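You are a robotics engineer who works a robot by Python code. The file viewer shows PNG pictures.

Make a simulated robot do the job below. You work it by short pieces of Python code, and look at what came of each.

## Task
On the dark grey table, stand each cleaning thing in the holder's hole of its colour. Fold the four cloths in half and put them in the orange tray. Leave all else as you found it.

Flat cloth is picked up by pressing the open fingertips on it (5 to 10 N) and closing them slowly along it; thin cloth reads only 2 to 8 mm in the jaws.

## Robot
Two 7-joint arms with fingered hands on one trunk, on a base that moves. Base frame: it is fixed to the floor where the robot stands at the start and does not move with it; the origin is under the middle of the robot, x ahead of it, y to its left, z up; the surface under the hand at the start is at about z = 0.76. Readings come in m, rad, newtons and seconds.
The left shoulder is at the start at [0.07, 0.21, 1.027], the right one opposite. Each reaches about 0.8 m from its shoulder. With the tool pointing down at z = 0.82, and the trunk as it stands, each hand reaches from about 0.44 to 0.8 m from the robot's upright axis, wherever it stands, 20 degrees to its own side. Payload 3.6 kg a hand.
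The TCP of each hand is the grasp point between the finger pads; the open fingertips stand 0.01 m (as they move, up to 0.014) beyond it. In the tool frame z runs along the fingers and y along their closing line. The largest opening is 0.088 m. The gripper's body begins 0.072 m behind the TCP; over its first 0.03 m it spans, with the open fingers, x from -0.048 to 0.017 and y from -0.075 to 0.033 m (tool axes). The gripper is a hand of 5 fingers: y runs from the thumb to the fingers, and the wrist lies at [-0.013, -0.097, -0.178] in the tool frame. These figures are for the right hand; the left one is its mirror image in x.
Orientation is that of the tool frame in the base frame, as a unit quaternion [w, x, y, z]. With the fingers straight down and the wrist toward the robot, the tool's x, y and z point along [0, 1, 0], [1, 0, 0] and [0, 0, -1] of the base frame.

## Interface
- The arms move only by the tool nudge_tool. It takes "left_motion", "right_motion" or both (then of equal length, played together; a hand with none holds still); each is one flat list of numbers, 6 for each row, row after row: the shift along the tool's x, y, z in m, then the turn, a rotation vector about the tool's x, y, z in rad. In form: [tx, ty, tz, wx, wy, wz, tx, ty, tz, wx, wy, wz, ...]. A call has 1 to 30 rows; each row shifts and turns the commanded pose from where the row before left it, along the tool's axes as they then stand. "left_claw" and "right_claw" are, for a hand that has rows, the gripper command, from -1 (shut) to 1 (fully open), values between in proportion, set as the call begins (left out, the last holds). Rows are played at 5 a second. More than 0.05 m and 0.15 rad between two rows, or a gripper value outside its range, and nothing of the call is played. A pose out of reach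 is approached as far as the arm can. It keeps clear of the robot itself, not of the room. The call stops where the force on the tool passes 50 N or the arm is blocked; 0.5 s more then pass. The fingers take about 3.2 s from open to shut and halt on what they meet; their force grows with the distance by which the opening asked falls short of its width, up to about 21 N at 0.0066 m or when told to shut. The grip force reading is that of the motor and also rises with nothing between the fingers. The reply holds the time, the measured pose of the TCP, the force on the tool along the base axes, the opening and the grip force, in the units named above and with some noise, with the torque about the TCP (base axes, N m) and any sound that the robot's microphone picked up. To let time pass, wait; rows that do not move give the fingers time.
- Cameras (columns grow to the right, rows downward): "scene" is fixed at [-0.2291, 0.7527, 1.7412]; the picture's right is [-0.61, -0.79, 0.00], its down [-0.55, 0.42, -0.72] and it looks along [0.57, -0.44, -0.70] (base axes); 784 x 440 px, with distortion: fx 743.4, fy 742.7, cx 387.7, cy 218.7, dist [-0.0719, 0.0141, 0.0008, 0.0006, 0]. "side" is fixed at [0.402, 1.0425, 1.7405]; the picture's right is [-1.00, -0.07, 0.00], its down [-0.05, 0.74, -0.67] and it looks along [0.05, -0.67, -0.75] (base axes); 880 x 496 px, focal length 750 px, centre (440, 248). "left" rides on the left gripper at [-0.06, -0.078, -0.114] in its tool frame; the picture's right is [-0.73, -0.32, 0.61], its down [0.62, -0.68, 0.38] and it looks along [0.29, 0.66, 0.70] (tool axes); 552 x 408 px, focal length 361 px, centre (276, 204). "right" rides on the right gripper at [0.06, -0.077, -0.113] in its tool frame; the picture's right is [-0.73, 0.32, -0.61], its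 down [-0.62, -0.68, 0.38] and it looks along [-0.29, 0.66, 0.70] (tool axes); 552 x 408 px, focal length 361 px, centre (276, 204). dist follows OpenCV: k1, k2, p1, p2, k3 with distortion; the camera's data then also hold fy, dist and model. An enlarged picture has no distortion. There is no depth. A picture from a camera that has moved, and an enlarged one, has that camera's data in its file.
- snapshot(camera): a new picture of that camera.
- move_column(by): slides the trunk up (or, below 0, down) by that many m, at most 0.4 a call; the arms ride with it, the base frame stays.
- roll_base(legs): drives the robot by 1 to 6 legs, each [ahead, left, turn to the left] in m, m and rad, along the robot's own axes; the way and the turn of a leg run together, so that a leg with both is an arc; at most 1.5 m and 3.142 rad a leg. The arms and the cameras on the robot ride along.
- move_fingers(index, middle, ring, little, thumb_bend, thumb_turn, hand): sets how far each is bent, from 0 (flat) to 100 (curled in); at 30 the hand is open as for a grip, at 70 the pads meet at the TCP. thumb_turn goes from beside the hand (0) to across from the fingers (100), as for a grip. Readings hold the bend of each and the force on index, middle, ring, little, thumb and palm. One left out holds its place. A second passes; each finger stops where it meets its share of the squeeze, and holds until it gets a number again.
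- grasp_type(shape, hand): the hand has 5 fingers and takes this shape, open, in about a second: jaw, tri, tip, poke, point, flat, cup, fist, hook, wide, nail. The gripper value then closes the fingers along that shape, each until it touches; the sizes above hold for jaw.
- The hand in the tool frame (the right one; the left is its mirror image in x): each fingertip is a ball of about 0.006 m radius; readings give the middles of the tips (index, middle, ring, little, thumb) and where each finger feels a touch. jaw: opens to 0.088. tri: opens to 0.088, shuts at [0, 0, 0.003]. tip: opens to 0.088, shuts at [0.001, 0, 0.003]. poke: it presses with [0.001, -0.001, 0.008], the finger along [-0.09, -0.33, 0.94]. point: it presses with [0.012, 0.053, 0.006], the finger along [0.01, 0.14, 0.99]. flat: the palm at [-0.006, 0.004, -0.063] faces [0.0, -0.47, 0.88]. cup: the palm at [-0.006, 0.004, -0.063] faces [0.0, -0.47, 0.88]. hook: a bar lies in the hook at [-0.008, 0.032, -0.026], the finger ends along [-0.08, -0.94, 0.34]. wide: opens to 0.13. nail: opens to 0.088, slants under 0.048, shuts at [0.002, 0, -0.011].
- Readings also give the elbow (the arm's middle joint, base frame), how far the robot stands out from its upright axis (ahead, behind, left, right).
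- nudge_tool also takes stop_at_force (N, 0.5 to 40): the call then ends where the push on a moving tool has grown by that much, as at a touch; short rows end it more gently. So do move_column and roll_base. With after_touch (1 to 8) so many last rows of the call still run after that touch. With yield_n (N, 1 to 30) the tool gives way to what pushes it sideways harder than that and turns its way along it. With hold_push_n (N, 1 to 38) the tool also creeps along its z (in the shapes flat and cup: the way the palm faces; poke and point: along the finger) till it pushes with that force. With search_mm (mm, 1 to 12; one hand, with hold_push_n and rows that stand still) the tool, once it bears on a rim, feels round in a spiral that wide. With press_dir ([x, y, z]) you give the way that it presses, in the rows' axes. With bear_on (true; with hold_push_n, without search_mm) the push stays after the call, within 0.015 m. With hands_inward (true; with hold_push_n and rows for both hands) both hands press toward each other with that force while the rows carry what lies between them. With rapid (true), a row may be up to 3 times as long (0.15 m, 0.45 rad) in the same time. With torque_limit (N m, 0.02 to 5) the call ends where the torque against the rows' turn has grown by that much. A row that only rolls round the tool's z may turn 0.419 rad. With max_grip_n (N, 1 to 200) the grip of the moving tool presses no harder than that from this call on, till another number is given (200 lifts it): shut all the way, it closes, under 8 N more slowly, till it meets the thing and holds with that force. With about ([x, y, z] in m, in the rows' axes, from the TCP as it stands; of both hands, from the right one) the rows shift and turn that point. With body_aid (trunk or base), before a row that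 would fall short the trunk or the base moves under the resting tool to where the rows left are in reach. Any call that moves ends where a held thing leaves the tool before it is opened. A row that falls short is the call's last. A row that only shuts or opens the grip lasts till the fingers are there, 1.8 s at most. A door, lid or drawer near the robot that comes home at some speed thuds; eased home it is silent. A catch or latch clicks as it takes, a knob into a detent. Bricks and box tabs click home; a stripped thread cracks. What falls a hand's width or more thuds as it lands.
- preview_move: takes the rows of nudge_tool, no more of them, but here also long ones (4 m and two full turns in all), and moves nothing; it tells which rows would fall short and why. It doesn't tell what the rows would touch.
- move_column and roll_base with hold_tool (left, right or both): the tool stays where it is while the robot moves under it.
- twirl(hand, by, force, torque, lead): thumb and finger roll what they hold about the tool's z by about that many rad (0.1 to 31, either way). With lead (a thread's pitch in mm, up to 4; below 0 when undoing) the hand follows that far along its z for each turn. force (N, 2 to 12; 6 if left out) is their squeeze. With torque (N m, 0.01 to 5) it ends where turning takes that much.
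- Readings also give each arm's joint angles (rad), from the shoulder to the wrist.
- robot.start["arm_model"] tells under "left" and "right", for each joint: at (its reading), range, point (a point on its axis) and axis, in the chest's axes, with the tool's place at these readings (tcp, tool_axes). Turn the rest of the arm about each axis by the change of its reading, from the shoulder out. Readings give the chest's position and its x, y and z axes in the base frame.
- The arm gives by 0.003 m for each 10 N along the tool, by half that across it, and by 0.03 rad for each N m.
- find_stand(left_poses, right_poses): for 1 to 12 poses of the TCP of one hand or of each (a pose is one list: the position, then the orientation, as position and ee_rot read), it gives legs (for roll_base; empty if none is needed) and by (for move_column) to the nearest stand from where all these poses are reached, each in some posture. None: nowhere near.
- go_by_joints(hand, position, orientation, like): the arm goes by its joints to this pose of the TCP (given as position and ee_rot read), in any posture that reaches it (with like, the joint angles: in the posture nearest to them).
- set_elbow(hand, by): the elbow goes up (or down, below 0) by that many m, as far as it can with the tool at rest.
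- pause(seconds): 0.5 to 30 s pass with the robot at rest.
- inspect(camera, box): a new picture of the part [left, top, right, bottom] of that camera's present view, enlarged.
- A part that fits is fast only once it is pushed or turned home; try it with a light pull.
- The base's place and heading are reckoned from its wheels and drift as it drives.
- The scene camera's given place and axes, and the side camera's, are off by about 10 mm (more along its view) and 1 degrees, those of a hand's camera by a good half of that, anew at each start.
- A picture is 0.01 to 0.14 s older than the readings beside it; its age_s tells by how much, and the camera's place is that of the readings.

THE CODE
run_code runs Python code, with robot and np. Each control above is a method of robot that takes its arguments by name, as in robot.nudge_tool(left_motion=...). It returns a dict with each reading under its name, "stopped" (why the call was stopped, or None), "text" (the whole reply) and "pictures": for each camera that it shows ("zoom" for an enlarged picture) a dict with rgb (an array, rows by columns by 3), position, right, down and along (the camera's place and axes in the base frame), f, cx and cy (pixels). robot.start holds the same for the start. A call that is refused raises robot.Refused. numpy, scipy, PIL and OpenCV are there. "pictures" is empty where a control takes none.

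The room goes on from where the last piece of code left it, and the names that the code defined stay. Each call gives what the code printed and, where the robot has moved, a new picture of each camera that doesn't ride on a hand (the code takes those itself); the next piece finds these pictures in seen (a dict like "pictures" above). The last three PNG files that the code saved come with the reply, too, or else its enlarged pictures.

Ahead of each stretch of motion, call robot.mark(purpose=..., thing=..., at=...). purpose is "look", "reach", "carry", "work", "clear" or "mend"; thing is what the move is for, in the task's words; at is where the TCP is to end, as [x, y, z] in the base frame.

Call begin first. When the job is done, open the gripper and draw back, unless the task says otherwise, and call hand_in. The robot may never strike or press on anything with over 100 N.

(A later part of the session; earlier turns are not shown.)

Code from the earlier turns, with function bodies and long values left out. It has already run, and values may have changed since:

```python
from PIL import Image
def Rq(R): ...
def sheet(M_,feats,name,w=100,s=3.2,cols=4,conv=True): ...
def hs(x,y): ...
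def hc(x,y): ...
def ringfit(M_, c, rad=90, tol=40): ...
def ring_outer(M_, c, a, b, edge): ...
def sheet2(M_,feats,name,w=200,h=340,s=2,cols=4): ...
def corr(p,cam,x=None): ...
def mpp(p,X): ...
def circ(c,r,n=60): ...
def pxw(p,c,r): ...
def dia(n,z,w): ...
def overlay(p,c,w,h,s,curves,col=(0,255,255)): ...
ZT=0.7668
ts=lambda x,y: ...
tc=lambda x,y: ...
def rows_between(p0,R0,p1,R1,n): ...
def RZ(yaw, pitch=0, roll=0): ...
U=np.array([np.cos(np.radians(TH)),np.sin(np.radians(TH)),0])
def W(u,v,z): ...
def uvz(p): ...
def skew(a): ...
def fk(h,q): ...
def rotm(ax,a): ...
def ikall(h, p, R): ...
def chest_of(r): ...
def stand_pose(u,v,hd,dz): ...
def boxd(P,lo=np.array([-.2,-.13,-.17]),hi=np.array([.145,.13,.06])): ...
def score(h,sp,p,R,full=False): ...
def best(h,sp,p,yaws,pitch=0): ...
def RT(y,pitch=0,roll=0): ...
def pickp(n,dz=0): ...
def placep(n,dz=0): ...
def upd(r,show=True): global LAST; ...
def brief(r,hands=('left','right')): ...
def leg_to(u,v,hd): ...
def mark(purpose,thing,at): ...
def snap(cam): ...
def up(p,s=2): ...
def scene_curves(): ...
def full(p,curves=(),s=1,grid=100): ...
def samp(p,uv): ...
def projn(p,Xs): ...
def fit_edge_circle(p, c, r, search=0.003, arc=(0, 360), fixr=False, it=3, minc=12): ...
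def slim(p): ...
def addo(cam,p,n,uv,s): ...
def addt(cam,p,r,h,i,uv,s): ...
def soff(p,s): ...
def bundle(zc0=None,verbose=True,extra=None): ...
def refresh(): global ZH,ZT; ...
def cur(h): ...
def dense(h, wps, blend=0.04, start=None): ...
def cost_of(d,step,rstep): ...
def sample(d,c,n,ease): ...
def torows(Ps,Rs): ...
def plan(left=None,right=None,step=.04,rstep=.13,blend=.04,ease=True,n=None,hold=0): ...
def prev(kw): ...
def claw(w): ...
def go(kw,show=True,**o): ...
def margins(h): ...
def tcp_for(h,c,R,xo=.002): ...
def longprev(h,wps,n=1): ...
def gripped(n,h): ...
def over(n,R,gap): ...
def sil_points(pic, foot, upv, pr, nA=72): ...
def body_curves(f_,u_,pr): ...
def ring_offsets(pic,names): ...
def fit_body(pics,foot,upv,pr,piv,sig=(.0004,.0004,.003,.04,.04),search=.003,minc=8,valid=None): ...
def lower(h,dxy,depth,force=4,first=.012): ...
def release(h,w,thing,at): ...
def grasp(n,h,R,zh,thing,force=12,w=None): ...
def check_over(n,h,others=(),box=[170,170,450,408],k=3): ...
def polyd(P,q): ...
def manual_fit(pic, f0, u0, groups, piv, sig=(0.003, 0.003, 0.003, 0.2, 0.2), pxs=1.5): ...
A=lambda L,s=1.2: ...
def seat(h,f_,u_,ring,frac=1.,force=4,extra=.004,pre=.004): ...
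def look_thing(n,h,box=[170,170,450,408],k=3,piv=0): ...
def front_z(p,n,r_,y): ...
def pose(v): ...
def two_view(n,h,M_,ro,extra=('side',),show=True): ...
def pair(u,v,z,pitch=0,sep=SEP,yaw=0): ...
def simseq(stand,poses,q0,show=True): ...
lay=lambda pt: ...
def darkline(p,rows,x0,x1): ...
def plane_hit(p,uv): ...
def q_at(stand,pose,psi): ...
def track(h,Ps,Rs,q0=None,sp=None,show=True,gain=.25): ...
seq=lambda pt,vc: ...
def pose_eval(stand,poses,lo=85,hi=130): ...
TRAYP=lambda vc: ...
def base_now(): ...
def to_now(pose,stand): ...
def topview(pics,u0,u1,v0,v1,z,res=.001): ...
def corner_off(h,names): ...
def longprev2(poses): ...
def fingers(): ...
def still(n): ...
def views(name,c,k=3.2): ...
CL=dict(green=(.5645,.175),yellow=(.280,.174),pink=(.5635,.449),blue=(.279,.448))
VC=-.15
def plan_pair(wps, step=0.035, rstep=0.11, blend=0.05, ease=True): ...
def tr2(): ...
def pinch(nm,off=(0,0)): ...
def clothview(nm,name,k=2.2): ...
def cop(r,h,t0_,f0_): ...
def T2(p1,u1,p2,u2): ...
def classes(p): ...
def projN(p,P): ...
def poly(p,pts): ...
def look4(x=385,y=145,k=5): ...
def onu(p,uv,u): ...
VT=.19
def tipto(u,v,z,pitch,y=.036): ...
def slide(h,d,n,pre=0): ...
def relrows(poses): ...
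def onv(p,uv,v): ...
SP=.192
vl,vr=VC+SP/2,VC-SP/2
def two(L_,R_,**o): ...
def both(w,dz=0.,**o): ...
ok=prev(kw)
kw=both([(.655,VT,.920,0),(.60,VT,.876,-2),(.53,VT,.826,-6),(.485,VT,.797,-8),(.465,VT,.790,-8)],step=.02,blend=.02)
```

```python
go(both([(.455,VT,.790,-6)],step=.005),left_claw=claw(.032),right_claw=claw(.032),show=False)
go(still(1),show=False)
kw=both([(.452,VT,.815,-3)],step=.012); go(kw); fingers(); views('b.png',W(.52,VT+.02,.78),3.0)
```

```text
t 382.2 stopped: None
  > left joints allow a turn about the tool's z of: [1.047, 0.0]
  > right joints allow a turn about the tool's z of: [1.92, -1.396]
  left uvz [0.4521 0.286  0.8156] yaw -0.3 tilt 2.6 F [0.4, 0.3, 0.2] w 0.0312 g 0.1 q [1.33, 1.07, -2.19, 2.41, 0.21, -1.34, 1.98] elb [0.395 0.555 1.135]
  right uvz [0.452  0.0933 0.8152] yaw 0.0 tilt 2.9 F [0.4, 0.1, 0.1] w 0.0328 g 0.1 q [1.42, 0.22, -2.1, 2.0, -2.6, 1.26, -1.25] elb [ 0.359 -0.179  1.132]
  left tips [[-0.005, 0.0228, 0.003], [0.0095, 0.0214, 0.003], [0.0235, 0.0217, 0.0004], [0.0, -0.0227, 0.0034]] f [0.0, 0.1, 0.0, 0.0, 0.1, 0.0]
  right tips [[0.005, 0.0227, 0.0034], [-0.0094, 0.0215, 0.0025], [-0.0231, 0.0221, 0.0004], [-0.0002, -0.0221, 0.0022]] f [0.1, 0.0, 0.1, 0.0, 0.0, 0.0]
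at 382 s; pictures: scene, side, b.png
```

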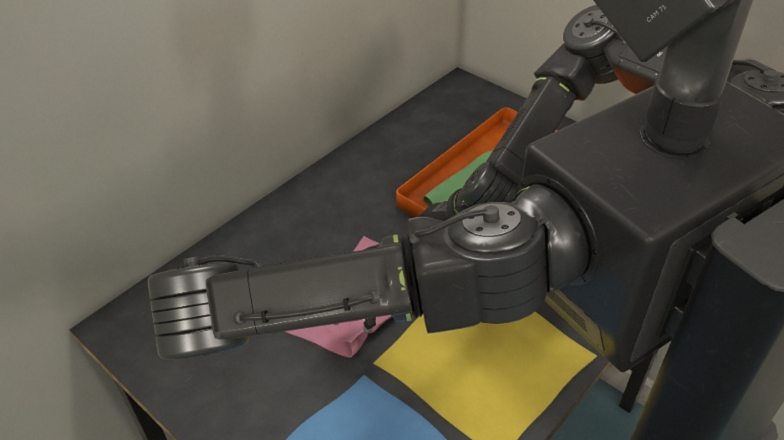

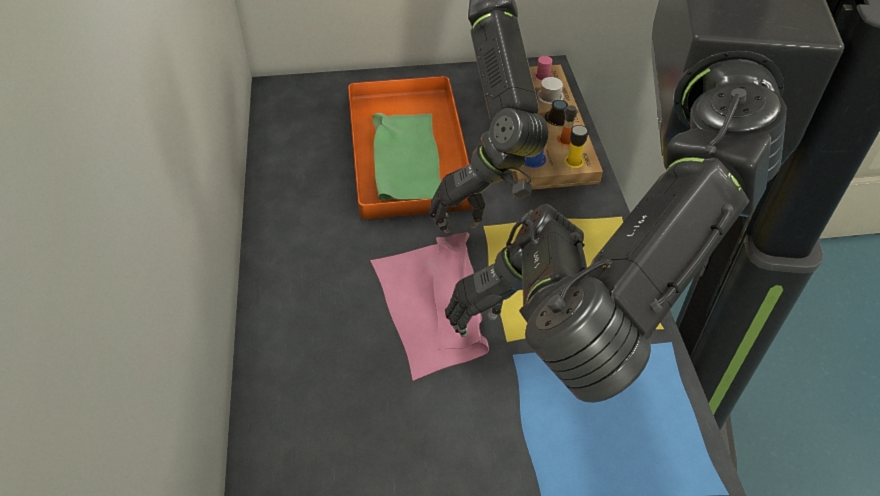

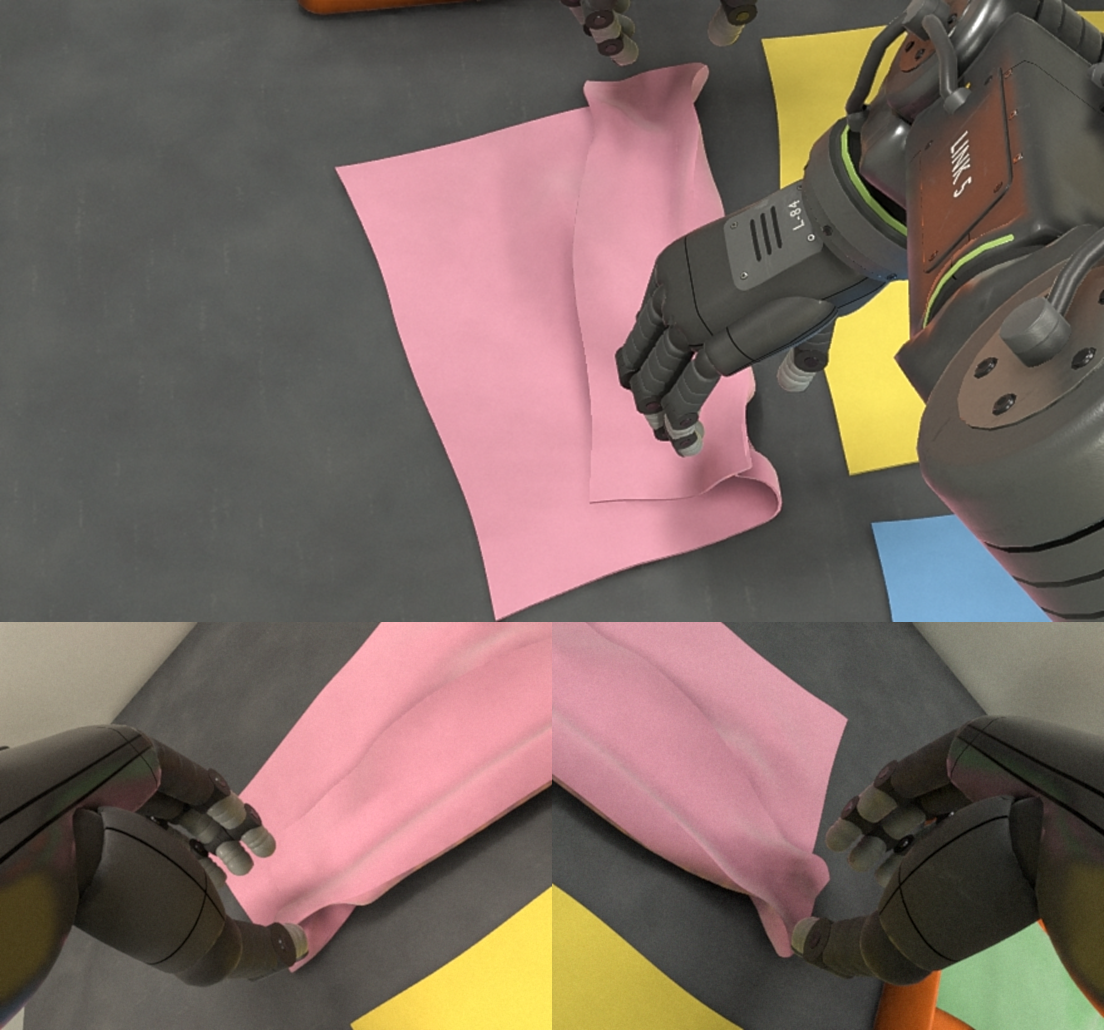

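```python
CL['pink']=(.55,.225); ps=clothview('pink','top.png'); p=ps[0]; pk=classes(p)[0]
def edge_far(p,pk,v,z=ZT+.001):
    us=np.arange(.70,.45,-.0005); q=np.round(projN(p,np.array([W(u,v,z) for u in us]))).astype(int); m=pk[q[:,1],q[:,0]]; return us[np.argmax(m)]
def edge_side(p,pk,u,v0,v1,z=ZT+.001):
    vs=np.linspace(v0,v1,400); q=np.round(projN(p,np.array([W(u,v,z) for v in vs]))).astype(int); m=pk[q[:,1],q[:,0]]; return vs[np.argmax(m)]
print([(v,round(edge_far(p,pk,v),4)) for v in(.115,.125,.137,.15,.2,.25,.3,.315,.325,.335,.345)])
print([(u,round(edge_side(p,pk,u,.39,.25),4)) for u in(.555,.54,.52,.50)],[(u,round(edge_side(p,pk,u,.05,.2),4)) for u in(.605,.59,.57,.55)])
```

```text
[(0.115, np.float64(0.6065)), (0.125, np.float64(0.6035)), (0.137, np.float64(0.6)), (0.15, np.float64(0.5965)), (0.2, np.float64(0.588)), (0.25, np.float64(0.5765)), (0.3, np.float64(0.5645)), (0.315, np.float64(0.5625)), (0.325, np.float64(0.561)), (0.335, np.float64(0.5605)), (0.345, np.float64(0.5595))]
[(0.555, np.float64(0.3511)), (0.54, np.float64(0.3461)), (0.52, np.float64(0.3388)), (0.5, np.float64(0.3332))] [(0.605, np.float64(0.1053)), (0.59, np.float64(0.1041)), (0.57, np.float64(0.1011)), (0.55, np.float64(0.0966))]
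at 382 s; pictures: top.png
```

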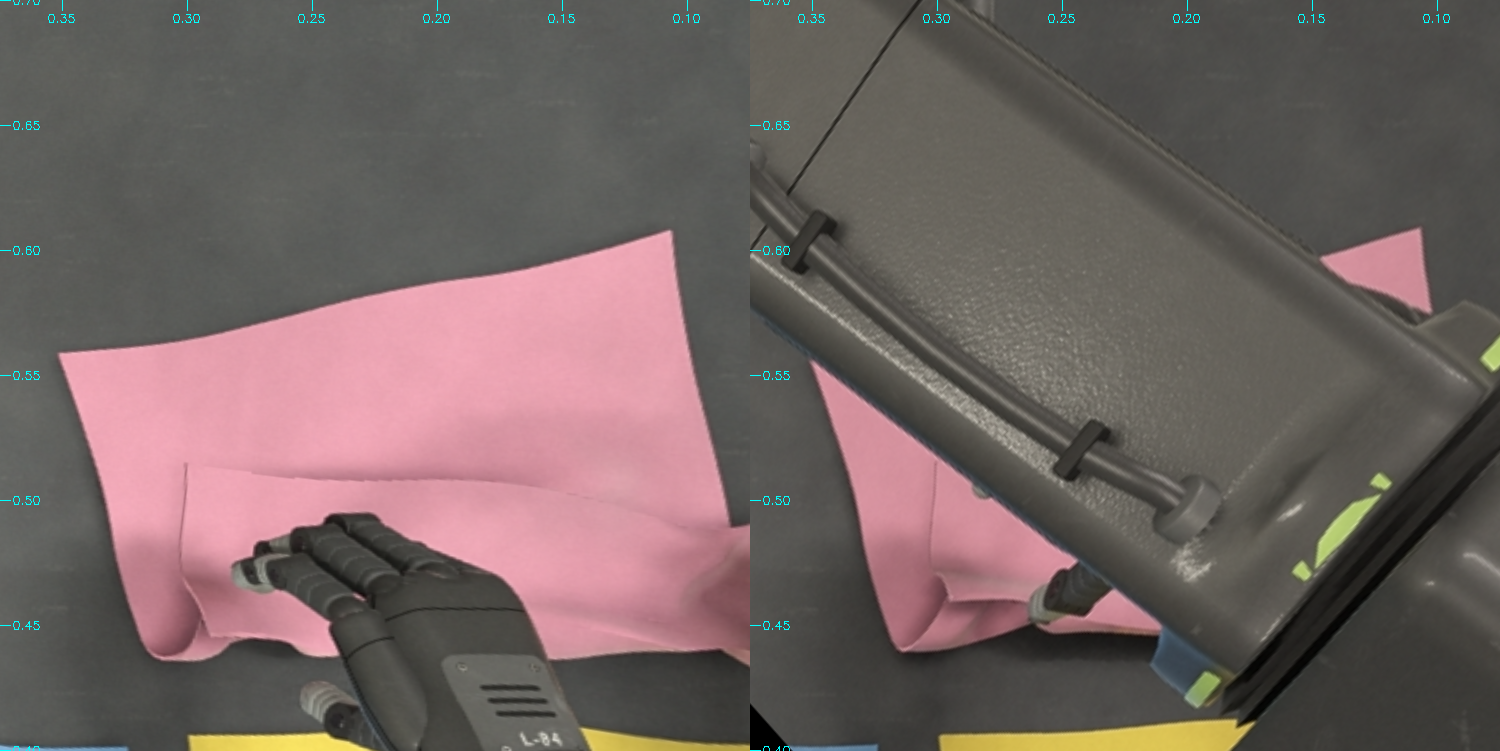

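```python
Rp=RT(12,1.2); GL=W(.533,.3163,.7728); GR=W(.5715,.1288,.7728)
mark('mend','pink cloth',(GL+GR)/2)
kw=plan(left=[(GL+[0,0,.035]-U*.012,Rp),(GL,Rp)],right=[(GR+[0,0,.035]-U*.012,Rp),(GR,Rp)],step=.025,blend=.02)
if prev(kw):
    r0=go(kw); T0={h:(np.array(r0[h+'_torque']),np.array(r0[h+'_wrist_force'])) for h in('left','right')}
    r=go(still(5),hold_push_n=8)
    for h in T0: cop(r,h,*T0[h])
    fingers(); views('b.png',W(.55,.23,.78),3.0)
```

```text
preview 8 rows: ['every row is in reach']
t 384.4 stopped: None
  > left joints allow a turn about the tool's z of: [1.222, -1.047]
  > right joints allow a turn about the tool's z of: [1.222, -0.698]
  left uvz [0.5328 0.3168 0.7725] yaw 12.2 tilt 1.1 F [0.3, 0.6, 0.5] w 0.0312 g 0.0 q [1.27, 1.01, -2.13, 2.09, 0.24, -1.24, 2.09] elb [0.403 0.542 1.124]
  right uvz [0.5713 0.129  0.7725] yaw 11.6 tilt 1.2 F [0.0, 0.2, 1.0] w 0.0329 g 0.1 q [1.35, 0.04, -2.11, 1.43, -2.57, 0.82, -1.56] elb [ 0.369 -0.127  1.11 ]
t 385.6 stopped: None
  > left joints allow a turn about the tool's z of: [1.222, -1.047]
  > right joints allow a turn about the tool's z of: [1.222, -0.698]
  left uvz [0.5331 0.3164 0.771 ] yaw 12.2 tilt 1.1 F [-0.3, 0.7, 8.1] w 0.0319 g 0.0 q [1.26, 1.01, -2.13, 2.08, 0.25, -1.23, 2.09] elb [0.404 0.541 1.123]
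  right uvz [0.571  0.1292 0.7707] yaw 11.6 tilt 1.2 F [-0.2, 0.6, 9.4] w 0.0331 g 0.1 q [1.34, 0.04, -2.12, 1.41, -2.57, 0.81, -1.57] elb [ 0.369 -0.124  1.109]
left force [-0.6  0.2  7.6] torque [-0.02  0.18  0.03] centre of pressure along u -0.023
right force [-0.1  0.4  8.4] torque [-0.08  0.21 -0.02] centre of pressure along u -0.025
  left tips [[-0.005, 0.0228, 0.003], [0.0095, 0.0214, 0.003], [0.0235, 0.0217, 0.0004], [0.0, -0.0227, 0.0034]] f [0.0, 0.0, 0.0, 0.0, 0.0, 0.1]
  right tips [[0.005, 0.0227, 0.0034], [-0.0094, 0.0215, 0.0025], [-0.0231, 0.0221, 0.0004], [0.0, -0.0226, 0.002]] f [0.0, 0.0, 0.0, 0.0, 0.1, 0.2]
at 386 s; pictures: scene, side, b.png
```

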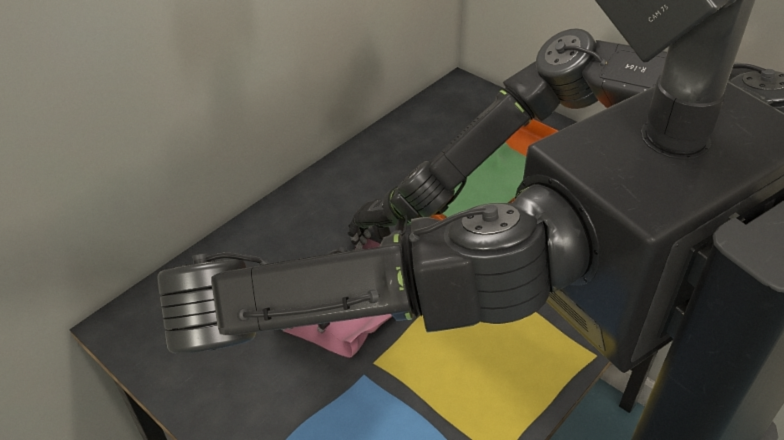

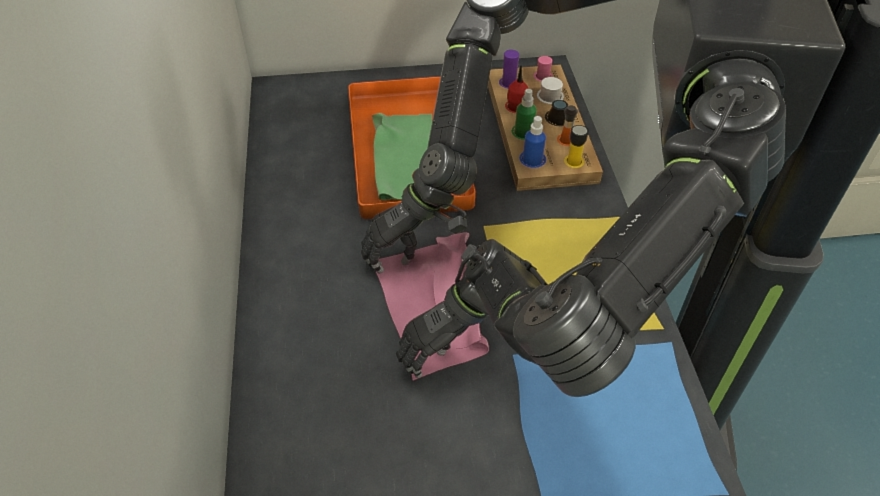

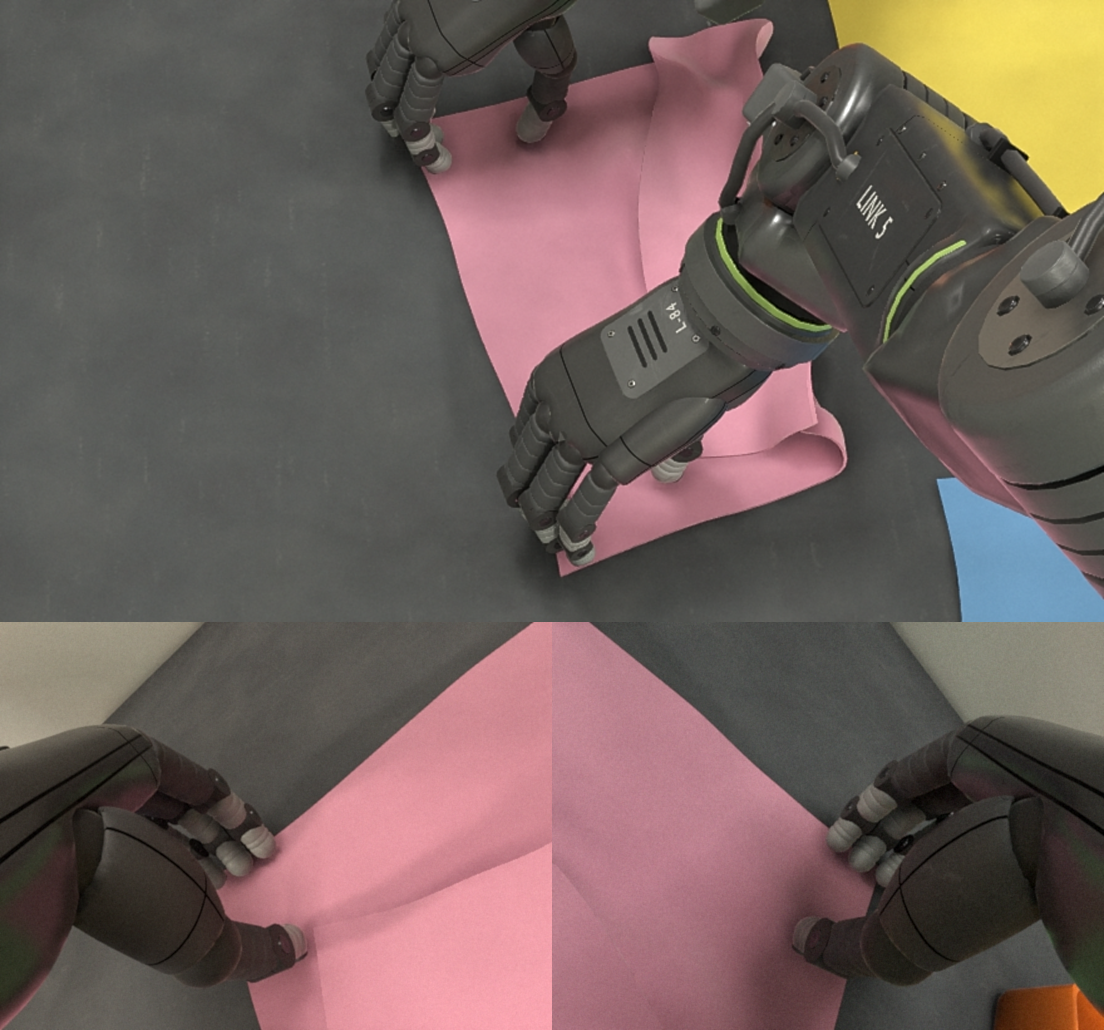

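```python
def tilt(dl,dr,n=3,F=8):
    rw=lambda d:[0,0,0,-np.radians(d),0,0]+[0.]*6*n
    r=go(dict(left_motion=rw(dl),right_motion=rw(dr)),hold_push_n=F)
    return [cop(r,h,*T0[h]) for h in('left','right')]
tilt(-1.1,-1.1)
```

```text
t 387.1 stopped: None
  > left joints allow a turn about the tool's z of: [1.222, -1.047]
  > right joints allow a turn about the tool's z of: [1.222, -0.698]
  left uvz [0.5333 0.3163 0.7709] yaw 12.2 tilt 0.4 F [-0.1, 0.9, 6.9] w 0.0319 g 0.1 q [1.27, 1.01, -2.13, 2.08, 0.26, -1.22, 2.08] elb [0.404 0.541 1.123]
  right uvz [0.5714 0.1294 0.7709] yaw 11.8 tilt 0.3 F [1.3, 0.1, 8.0] w 0.0304 g 0.0 q [1.35, 0.04, -2.12, 1.4, -2.54, 0.8, -1.59] elb [ 0.37  -0.124  1.11 ]
left force [-0.3  0.4  6.4] torque [ 0.05 -0.04  0.03] centre of pressure along u 0.007
right force [ 1.3 -0.4  7. ] torque [0.03 0.05 0.04] centre of pressure along u -0.008
at 387 s; pictures: scene, side
```

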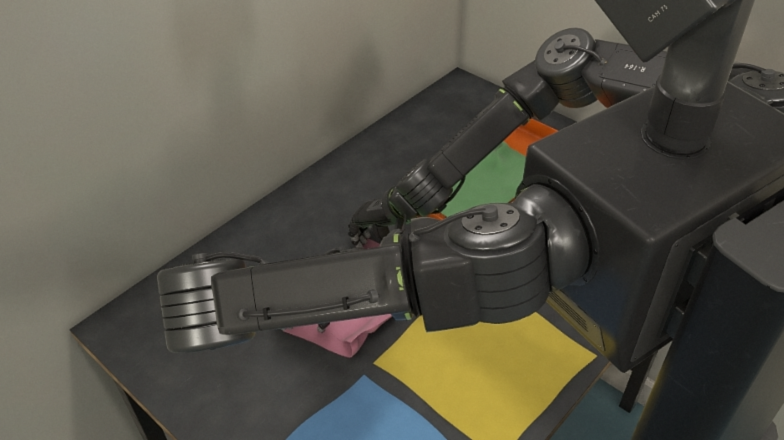

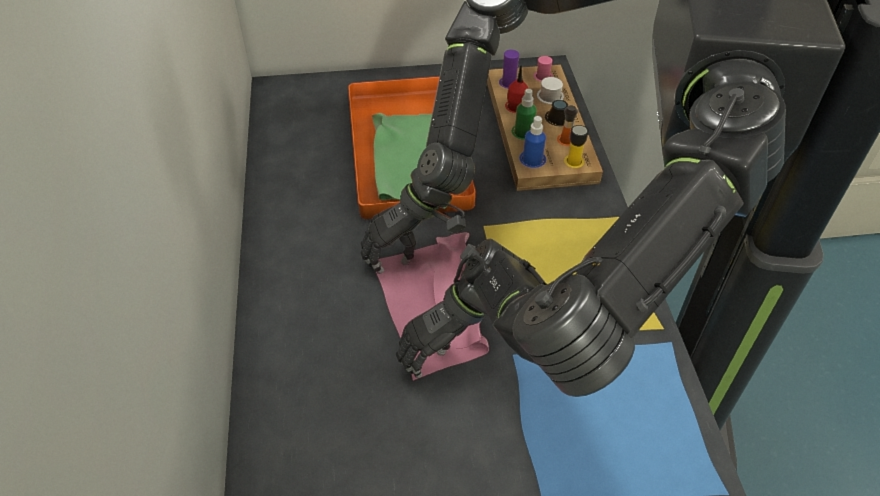

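```python
r=go(still(7),hold_push_n=8,left_claw=-1,right_claw=-1,max_grip_n=200); fingers(); views('b.png',W(.55,.23,.78),3.0)
```

```text
t 389.4 stopped: stopped in row 1 (left hand): the held thing left the tool; the commanded pose is now the measured one
  > left joints allow a turn about the tool's z of: [1.222, -1.047]
  > right joints allow a turn about the tool's z of: [1.222, -0.698]
  > stopped in row 1 (left hand): the held thing left the tool; the commanded pose is now the measured one
  left uvz [0.5345 0.3162 0.7709] yaw 12.2 tilt 0.3 F [0.0, 1.2, 5.6] w 0.0 g 0.1 q [1.27, 1.01, -2.12, 2.08, 0.26, -1.22, 2.08] elb [0.404 0.541 1.124]
  right uvz [0.5717 0.1289 0.7695] yaw 11.6 tilt 0.2 F [0.4, 0.0, 1.8] w 0.0049 g 21.1 q [1.35, 0.04, -2.12, 1.4, -2.53, 0.8, -1.59] elb [ 0.37  -0.124  1.11 ]
  left tips [[-0.0048, 0.0092, 0.0028], [0.0094, 0.0007, 0.0028], [0.0231, -0.0013, 0.0013], [-0.0014, 0.0004, 0.0021]] f [0.0, 0.1, 0.1, 0.1, 0.1, 0.1]
  right tips [[0.0048, 0.0118, 0.0023], [-0.0087, -0.0016, 0.001], [-0.0229, 0.0034, 0.0002], [0.0023, 0.0049, -0.0032]] f [0.1, 0.0, 0.0, 0.0, 0.0, 0.0]
at 389 s; pictures: scene, side, b.png
```

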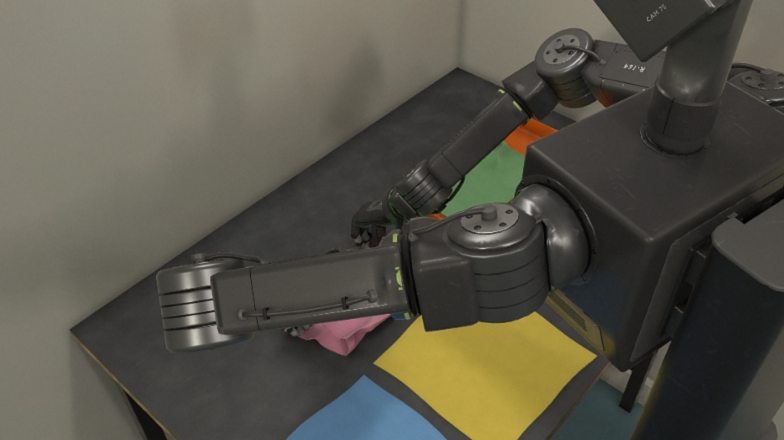

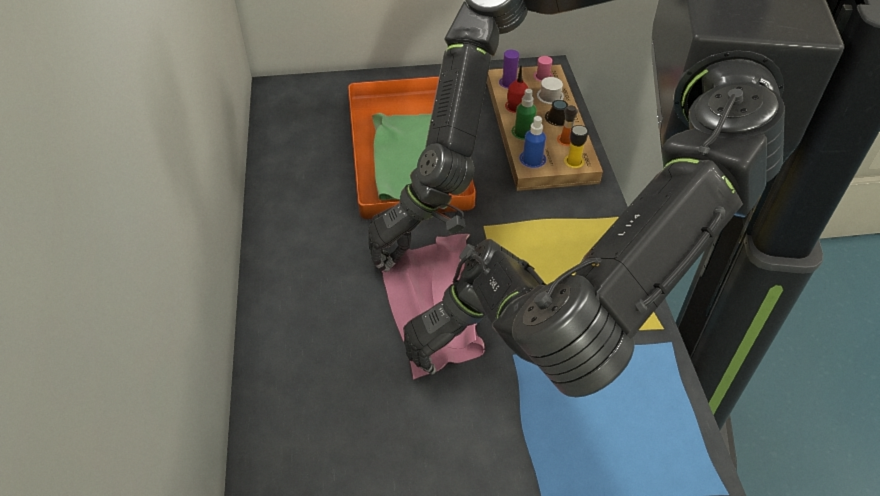

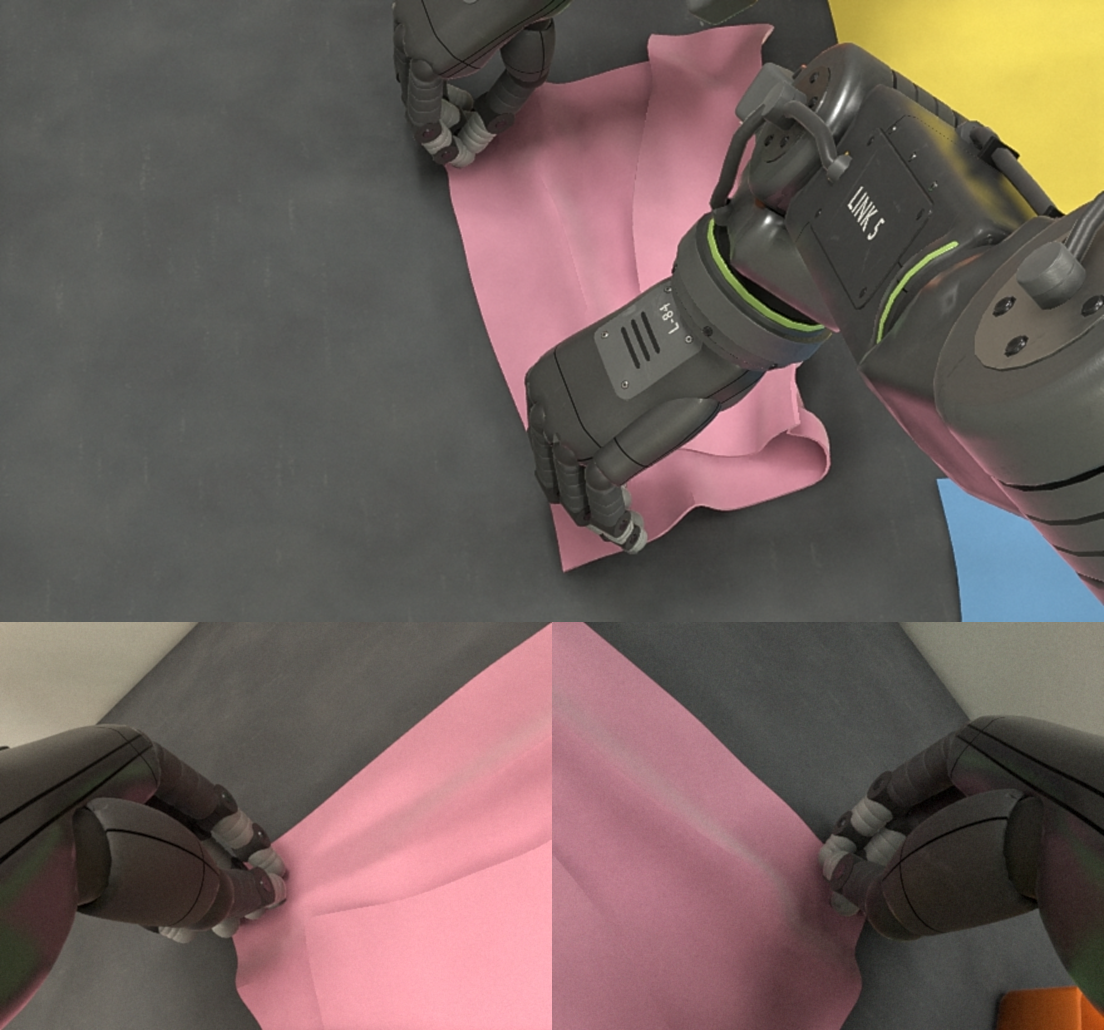

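```python
Rp=RT(12,.7); nn=rotm('z',np.radians(12))@U
go(plan(left=[(cur('left')[0]+[0,0,.012],Rp)],right=[(cur('right')[0]+[0,0,.012],Rp)],step=.012),show=False)
go(plan(left=[(W(.523,.321,.795),Rp)],right=[(W(.558,.126,.795),Rp)],step=.004),left_claw=claw(.062),right_claw=claw(.062))
ps=clothview('pink','top.png'); L=corr(up(snap('left')),'left'); Rr=corr(up(snap('right')),'right')
Image.fromarray(np.hstack(topview([L,Rr],.40,.70,.075,.375,ZT+.001,.0004))).save('a.png'); views('b.png',W(.55,.23,.78),3.0)
```

```text
t 393.0 stopped: None
  > left joints allow a turn about the tool's z of: [1.222, -1.047]
  > right joints allow a turn about the tool's z of: [1.396, -0.698]
  left uvz [0.5231 0.3207 0.7948] yaw 11.8 tilt 0.5 F [0.3, 0.6, 0.1] w 0.0663 g 0.0 q [1.3, 1.08, -2.11, 2.18, 0.27, -1.27, 2.04] elb [0.394 0.555 1.134]
  right uvz [0.5584 0.1263 0.7949] yaw 12.2 tilt 0.8 F [-0.1, 0.5, 0.1] w 0.064 g 0.2 q [1.4, 0.09, -2.1, 1.54, -2.55, 0.87, -1.56] elb [ 0.371 -0.139  1.127]
at 393 s; pictures: scene, side, top.png, a.png, b.png
```

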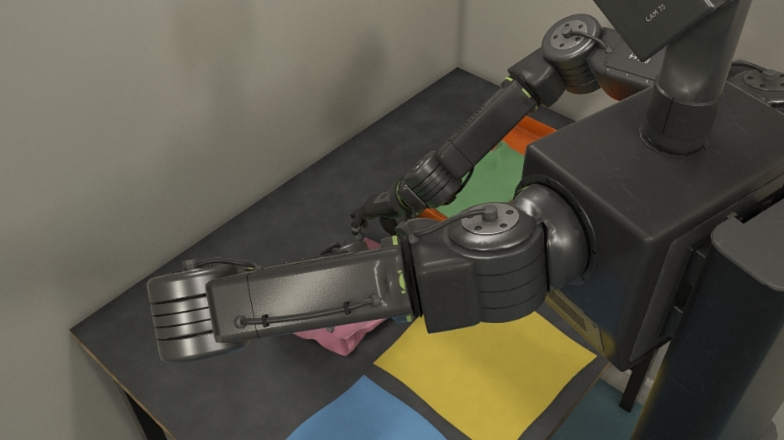

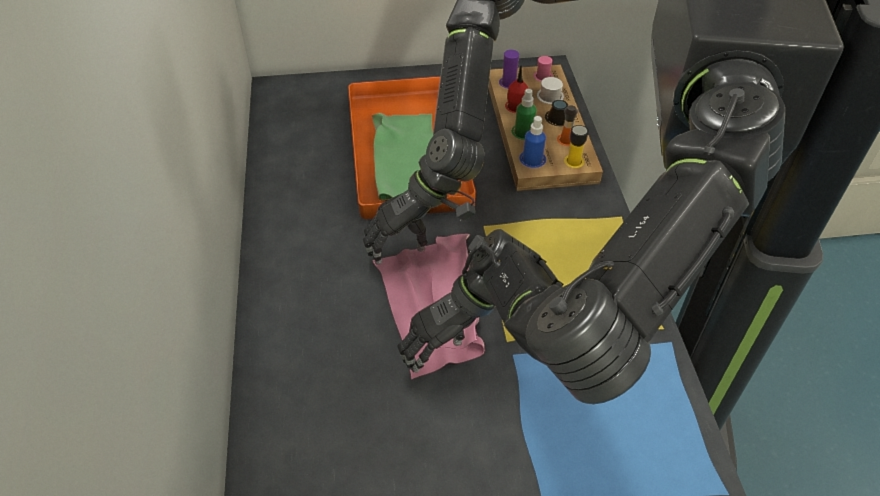

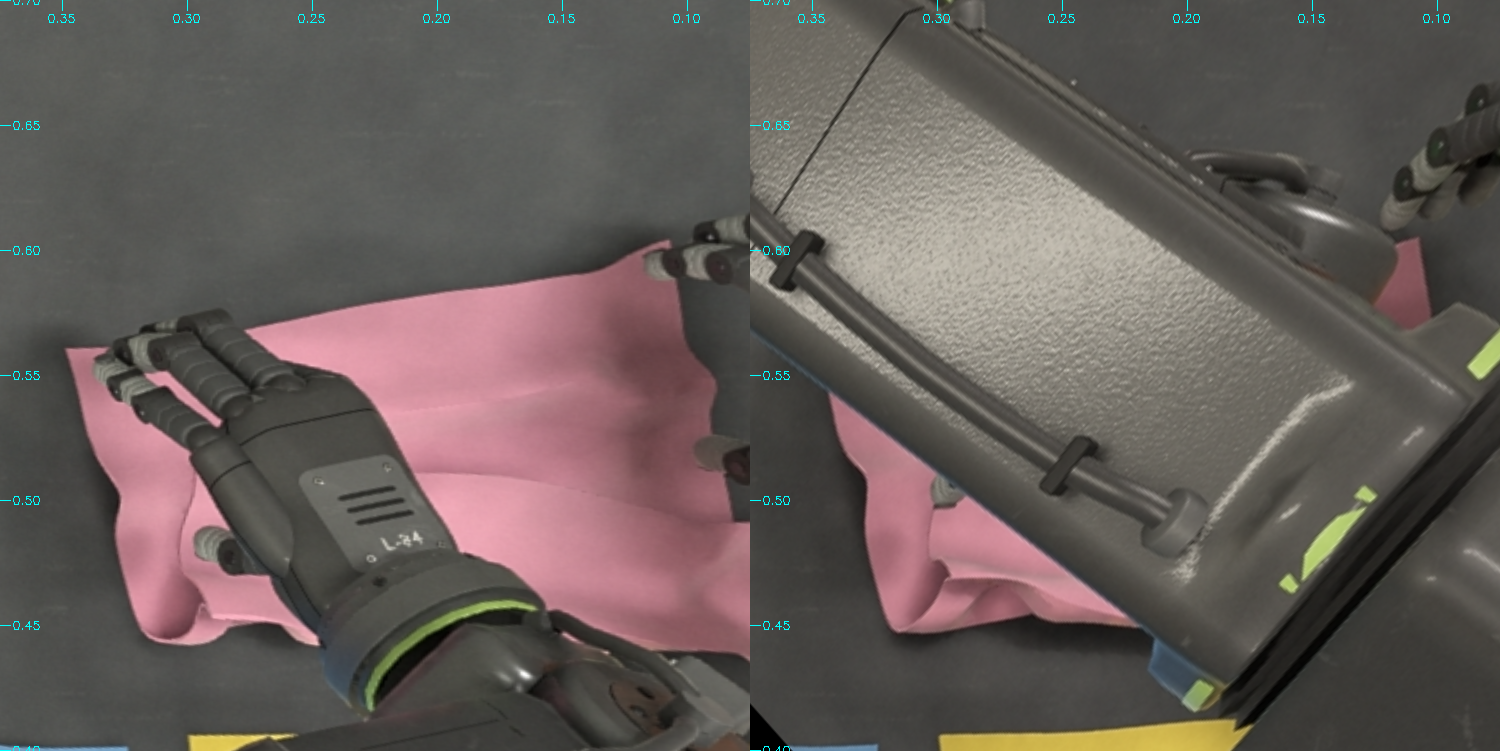

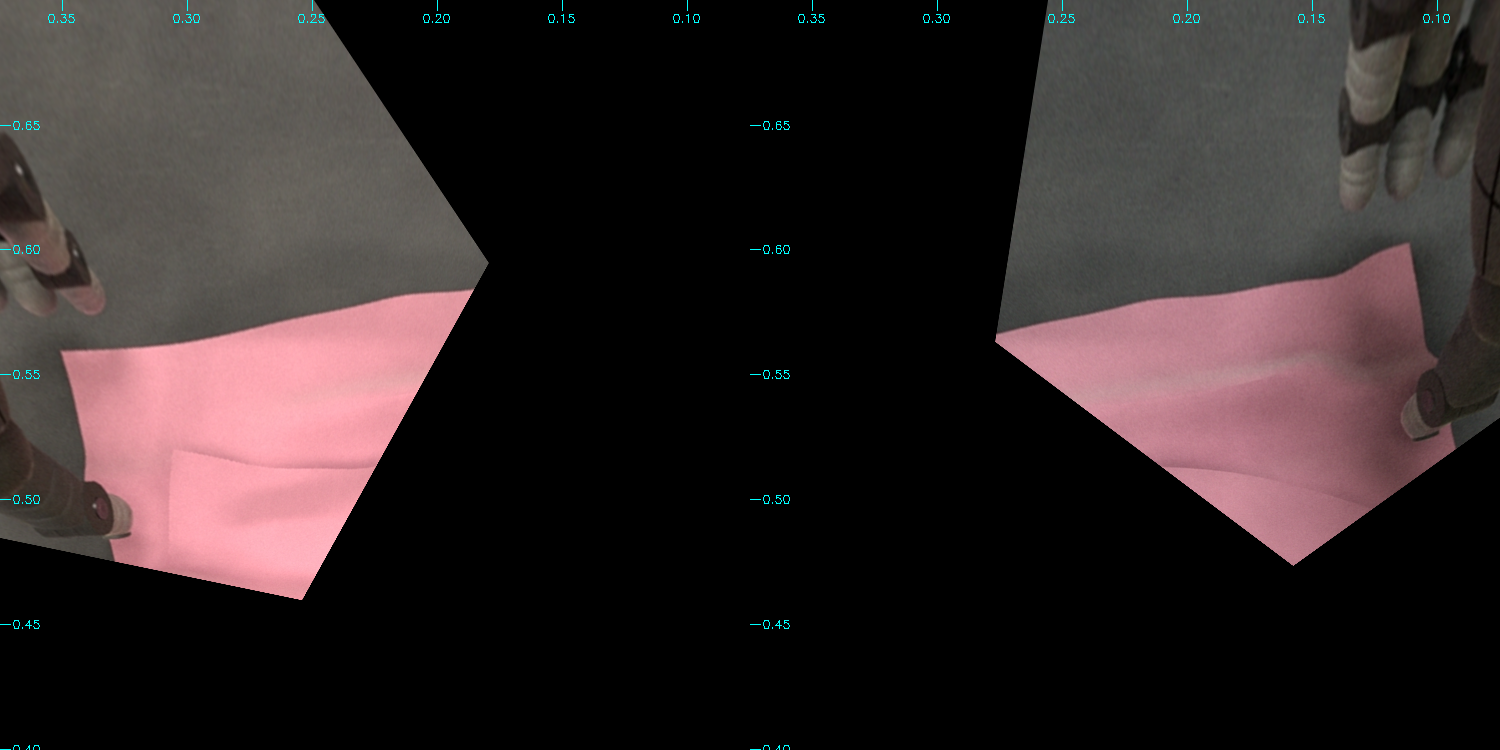

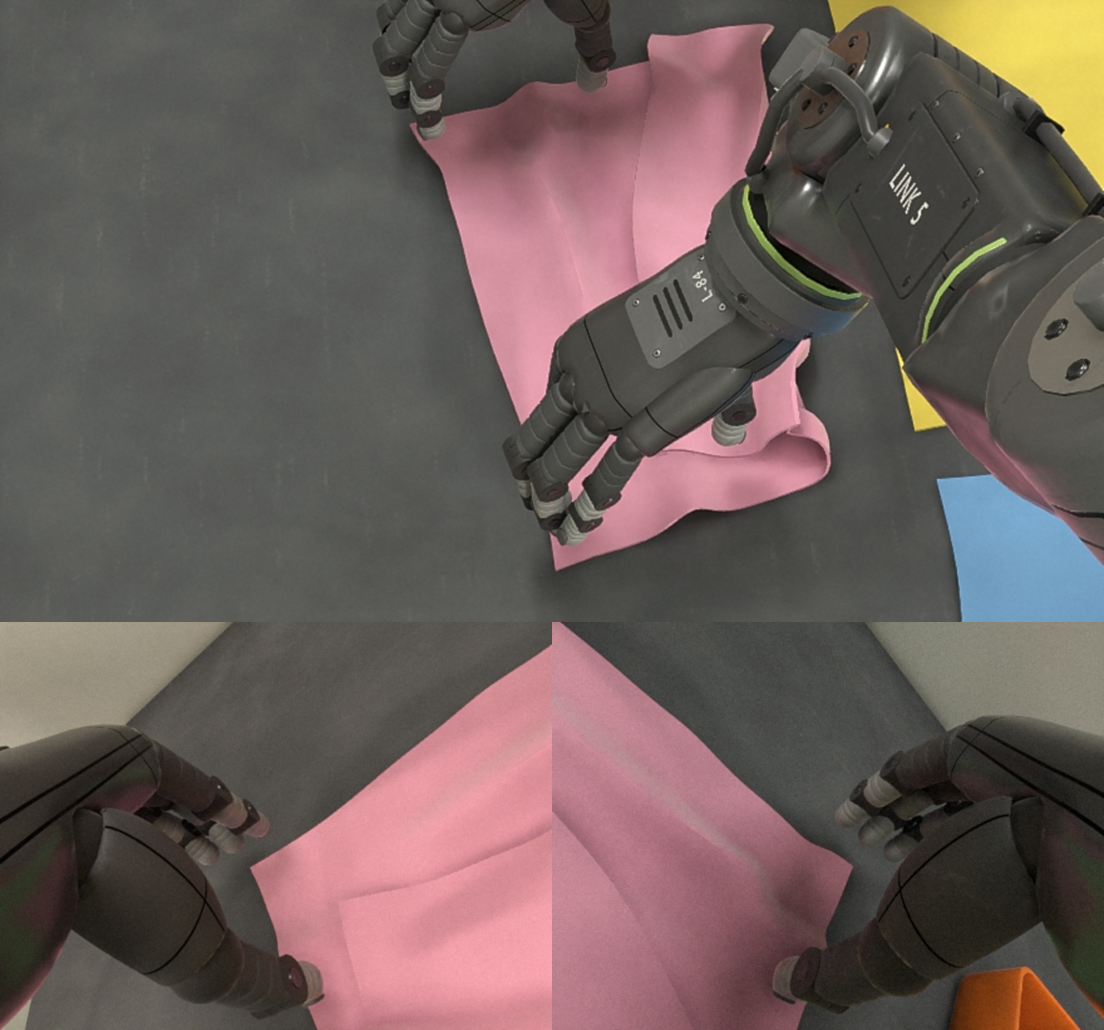

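```python
GL=W(.518,.3193,.7728); GR=W(.548,.126,.7728)
kw=plan(left=[(GL,RT(9,.9))],right=[(GR,RT(12,.9))],step=.009)
r0=go(kw); T0={h:(np.array(r0[h+'_torque']),np.array(r0[h+'_wrist_force'])) for h in('left','right')}
r=go(still(5),hold_push_n=9)
for h in T0: cop(r,h,*T0[h])
fingers(); views('b.png',W(.55,.23,.78),3.0)
```

```text
t 394.6 stopped: None
  > left joints allow a turn about the tool's z of: [1.222, -1.047]
  > right joints allow a turn about the tool's z of: [1.396, -0.873]
  left uvz [0.5177 0.3198 0.7726] yaw 9.1 tilt 1.1 F [0.6, 0.4, 0.9] w 0.0663 g 0.1 q [1.24, 1.05, -2.13, 2.14, 0.18, -1.23, 2.06] elb [0.394 0.551 1.122]
  right uvz [0.5481 0.1257 0.7732] yaw 11.6 tilt 0.7 F [0.0, 0.0, 1.0] w 0.064 g 0.0 q [1.35, 0.08, -2.12, 1.53, -2.61, 0.88, -1.52] elb [ 0.367 -0.137  1.111]
t 396.3 stopped: None
  > left joints allow a turn about the tool's z of: [1.222, -1.047]
  > right joints allow a turn about the tool's z of: [1.396, -0.873]
  left uvz [0.5172 0.3188 0.7708] yaw 9.1 tilt 0.9 F [-1.0, 0.6, 9.2] w 0.0562 g 1.0 q [1.24, 1.05, -2.12, 2.13, 0.19, -1.22, 2.06] elb [0.395 0.55  1.121]
  right uvz [0.5474 0.126  0.7704] yaw 11.6 tilt 0.8 F [0.5, 0.2, 8.2] w 0.0638 g 0.1 q [1.34, 0.08, -2.12, 1.52, -2.62, 0.87, -1.52] elb [ 0.366 -0.136  1.109]
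left force [-1.5  0.5  8.3] torque [-0.09  0.22 -0.04] centre of pressure along u -0.025
right force [0.5 0.1 7.2] torque [-0.05  0.02 -0.01] centre of pressure along u -0.003
  left tips [[-0.005, 0.0408, 0.0042], [0.0106, 0.0317, 0.0039], [0.0233, 0.0328, 0.0003], [0.0, -0.0322, 0.0026]] f [0.0, 0.1, 0.1, 0.0, 0.0, 0.1]
  right tips [[0.0052, 0.0373, 0.0034], [-0.0087, 0.037, 0.003], [-0.0228, 0.0367, -0.0006], [-0.0002, -0.0381, 0.0034]] f [0.0, 0.1, 0.0, 0.1, 0.0, 0.1]
at 396 s; pictures: scene, side, b.png
```

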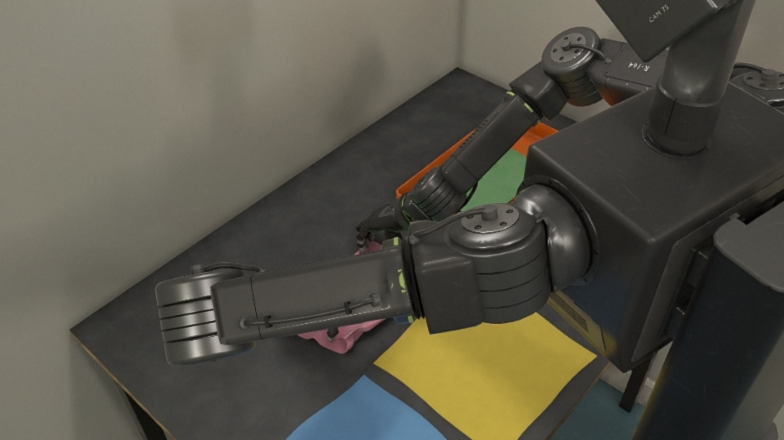

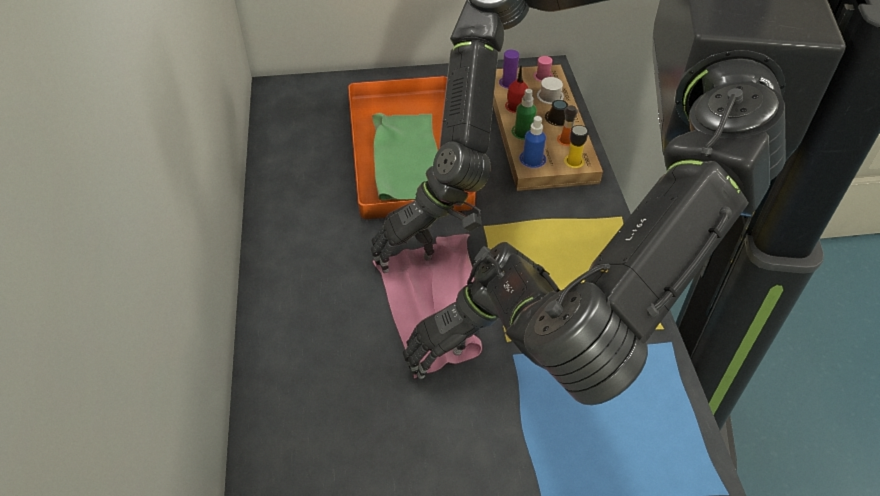

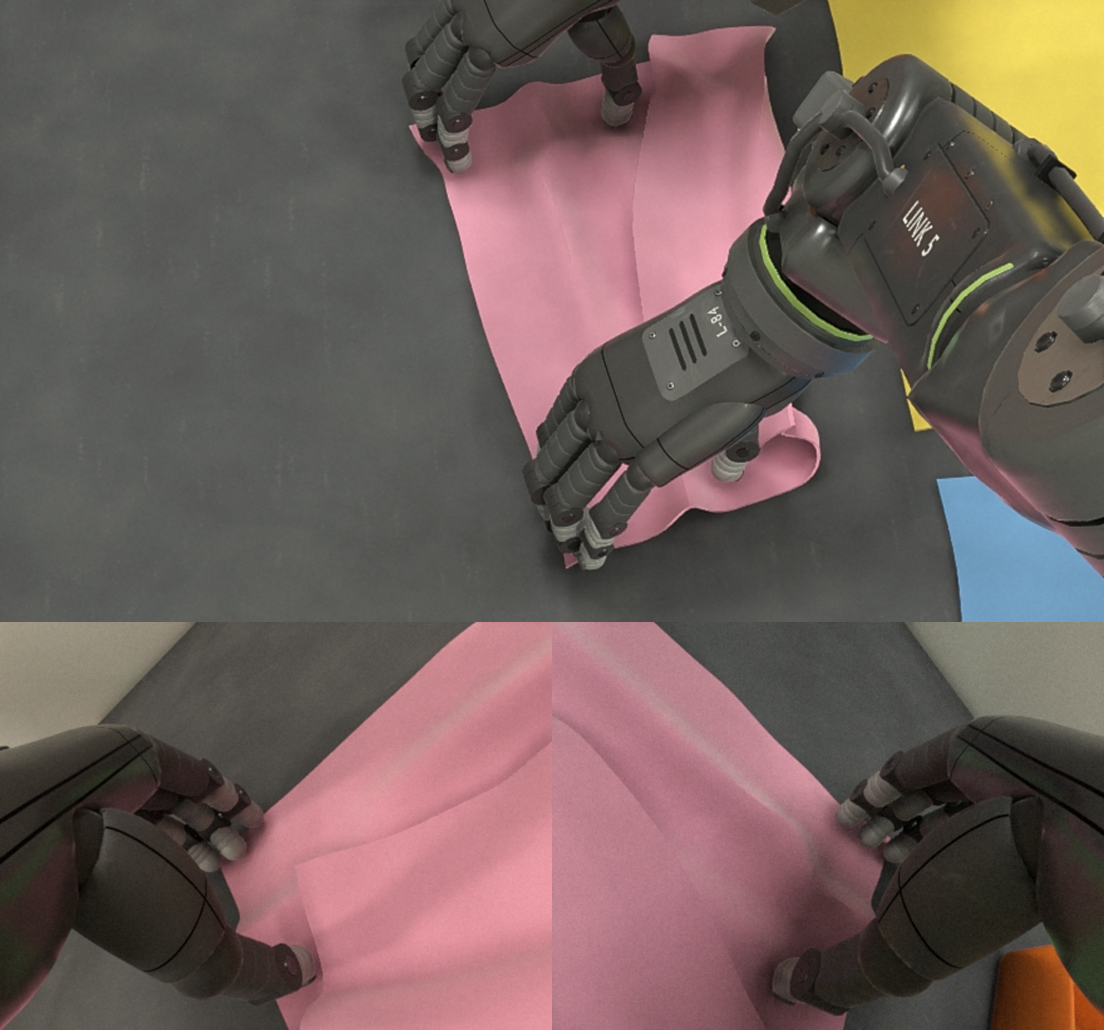

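```python
c=tilt(-.6,0,n=2,F=9)
if abs(c[0]+.005)<.011 and abs(c[1]+.005)<.011:
    r=go(still(9),hold_push_n=9,left_claw=-1,right_claw=-1,max_grip_n=200); fingers(); views('b.png',W(.55,.23,.78),3.0)
```

```text
t 397.5 stopped: None
  > left joints allow a turn about the tool's z of: [1.222, -1.047]
  > right joints allow a turn about the tool's z of: [1.396, -0.873]
  left uvz [0.5175 0.3189 0.7705] yaw 9.1 tilt 0.6 F [0.3, 0.5, 7.6] w 0.056 g 0.5 q [1.24, 1.05, -2.12, 2.12, 0.19, -1.22, 2.06] elb [0.394 0.551 1.121]
  right uvz [0.5479 0.1258 0.7701] yaw 11.6 tilt 0.8 F [0.5, 0.0, 8.1] w 0.061 g 0.1 q [1.34, 0.08, -2.12, 1.52, -2.62, 0.87, -1.52] elb [ 0.366 -0.136  1.108]
left force [-0.3  0.2  6.7] torque [ 0.01  0.03 -0.02] centre of pressure along u -0.004
right force [ 0.5 -0.1  7.1] torque [-0.11  0.18 -0.07] centre of pressure along u -0.027
at 398 s; pictures: scene, side
```

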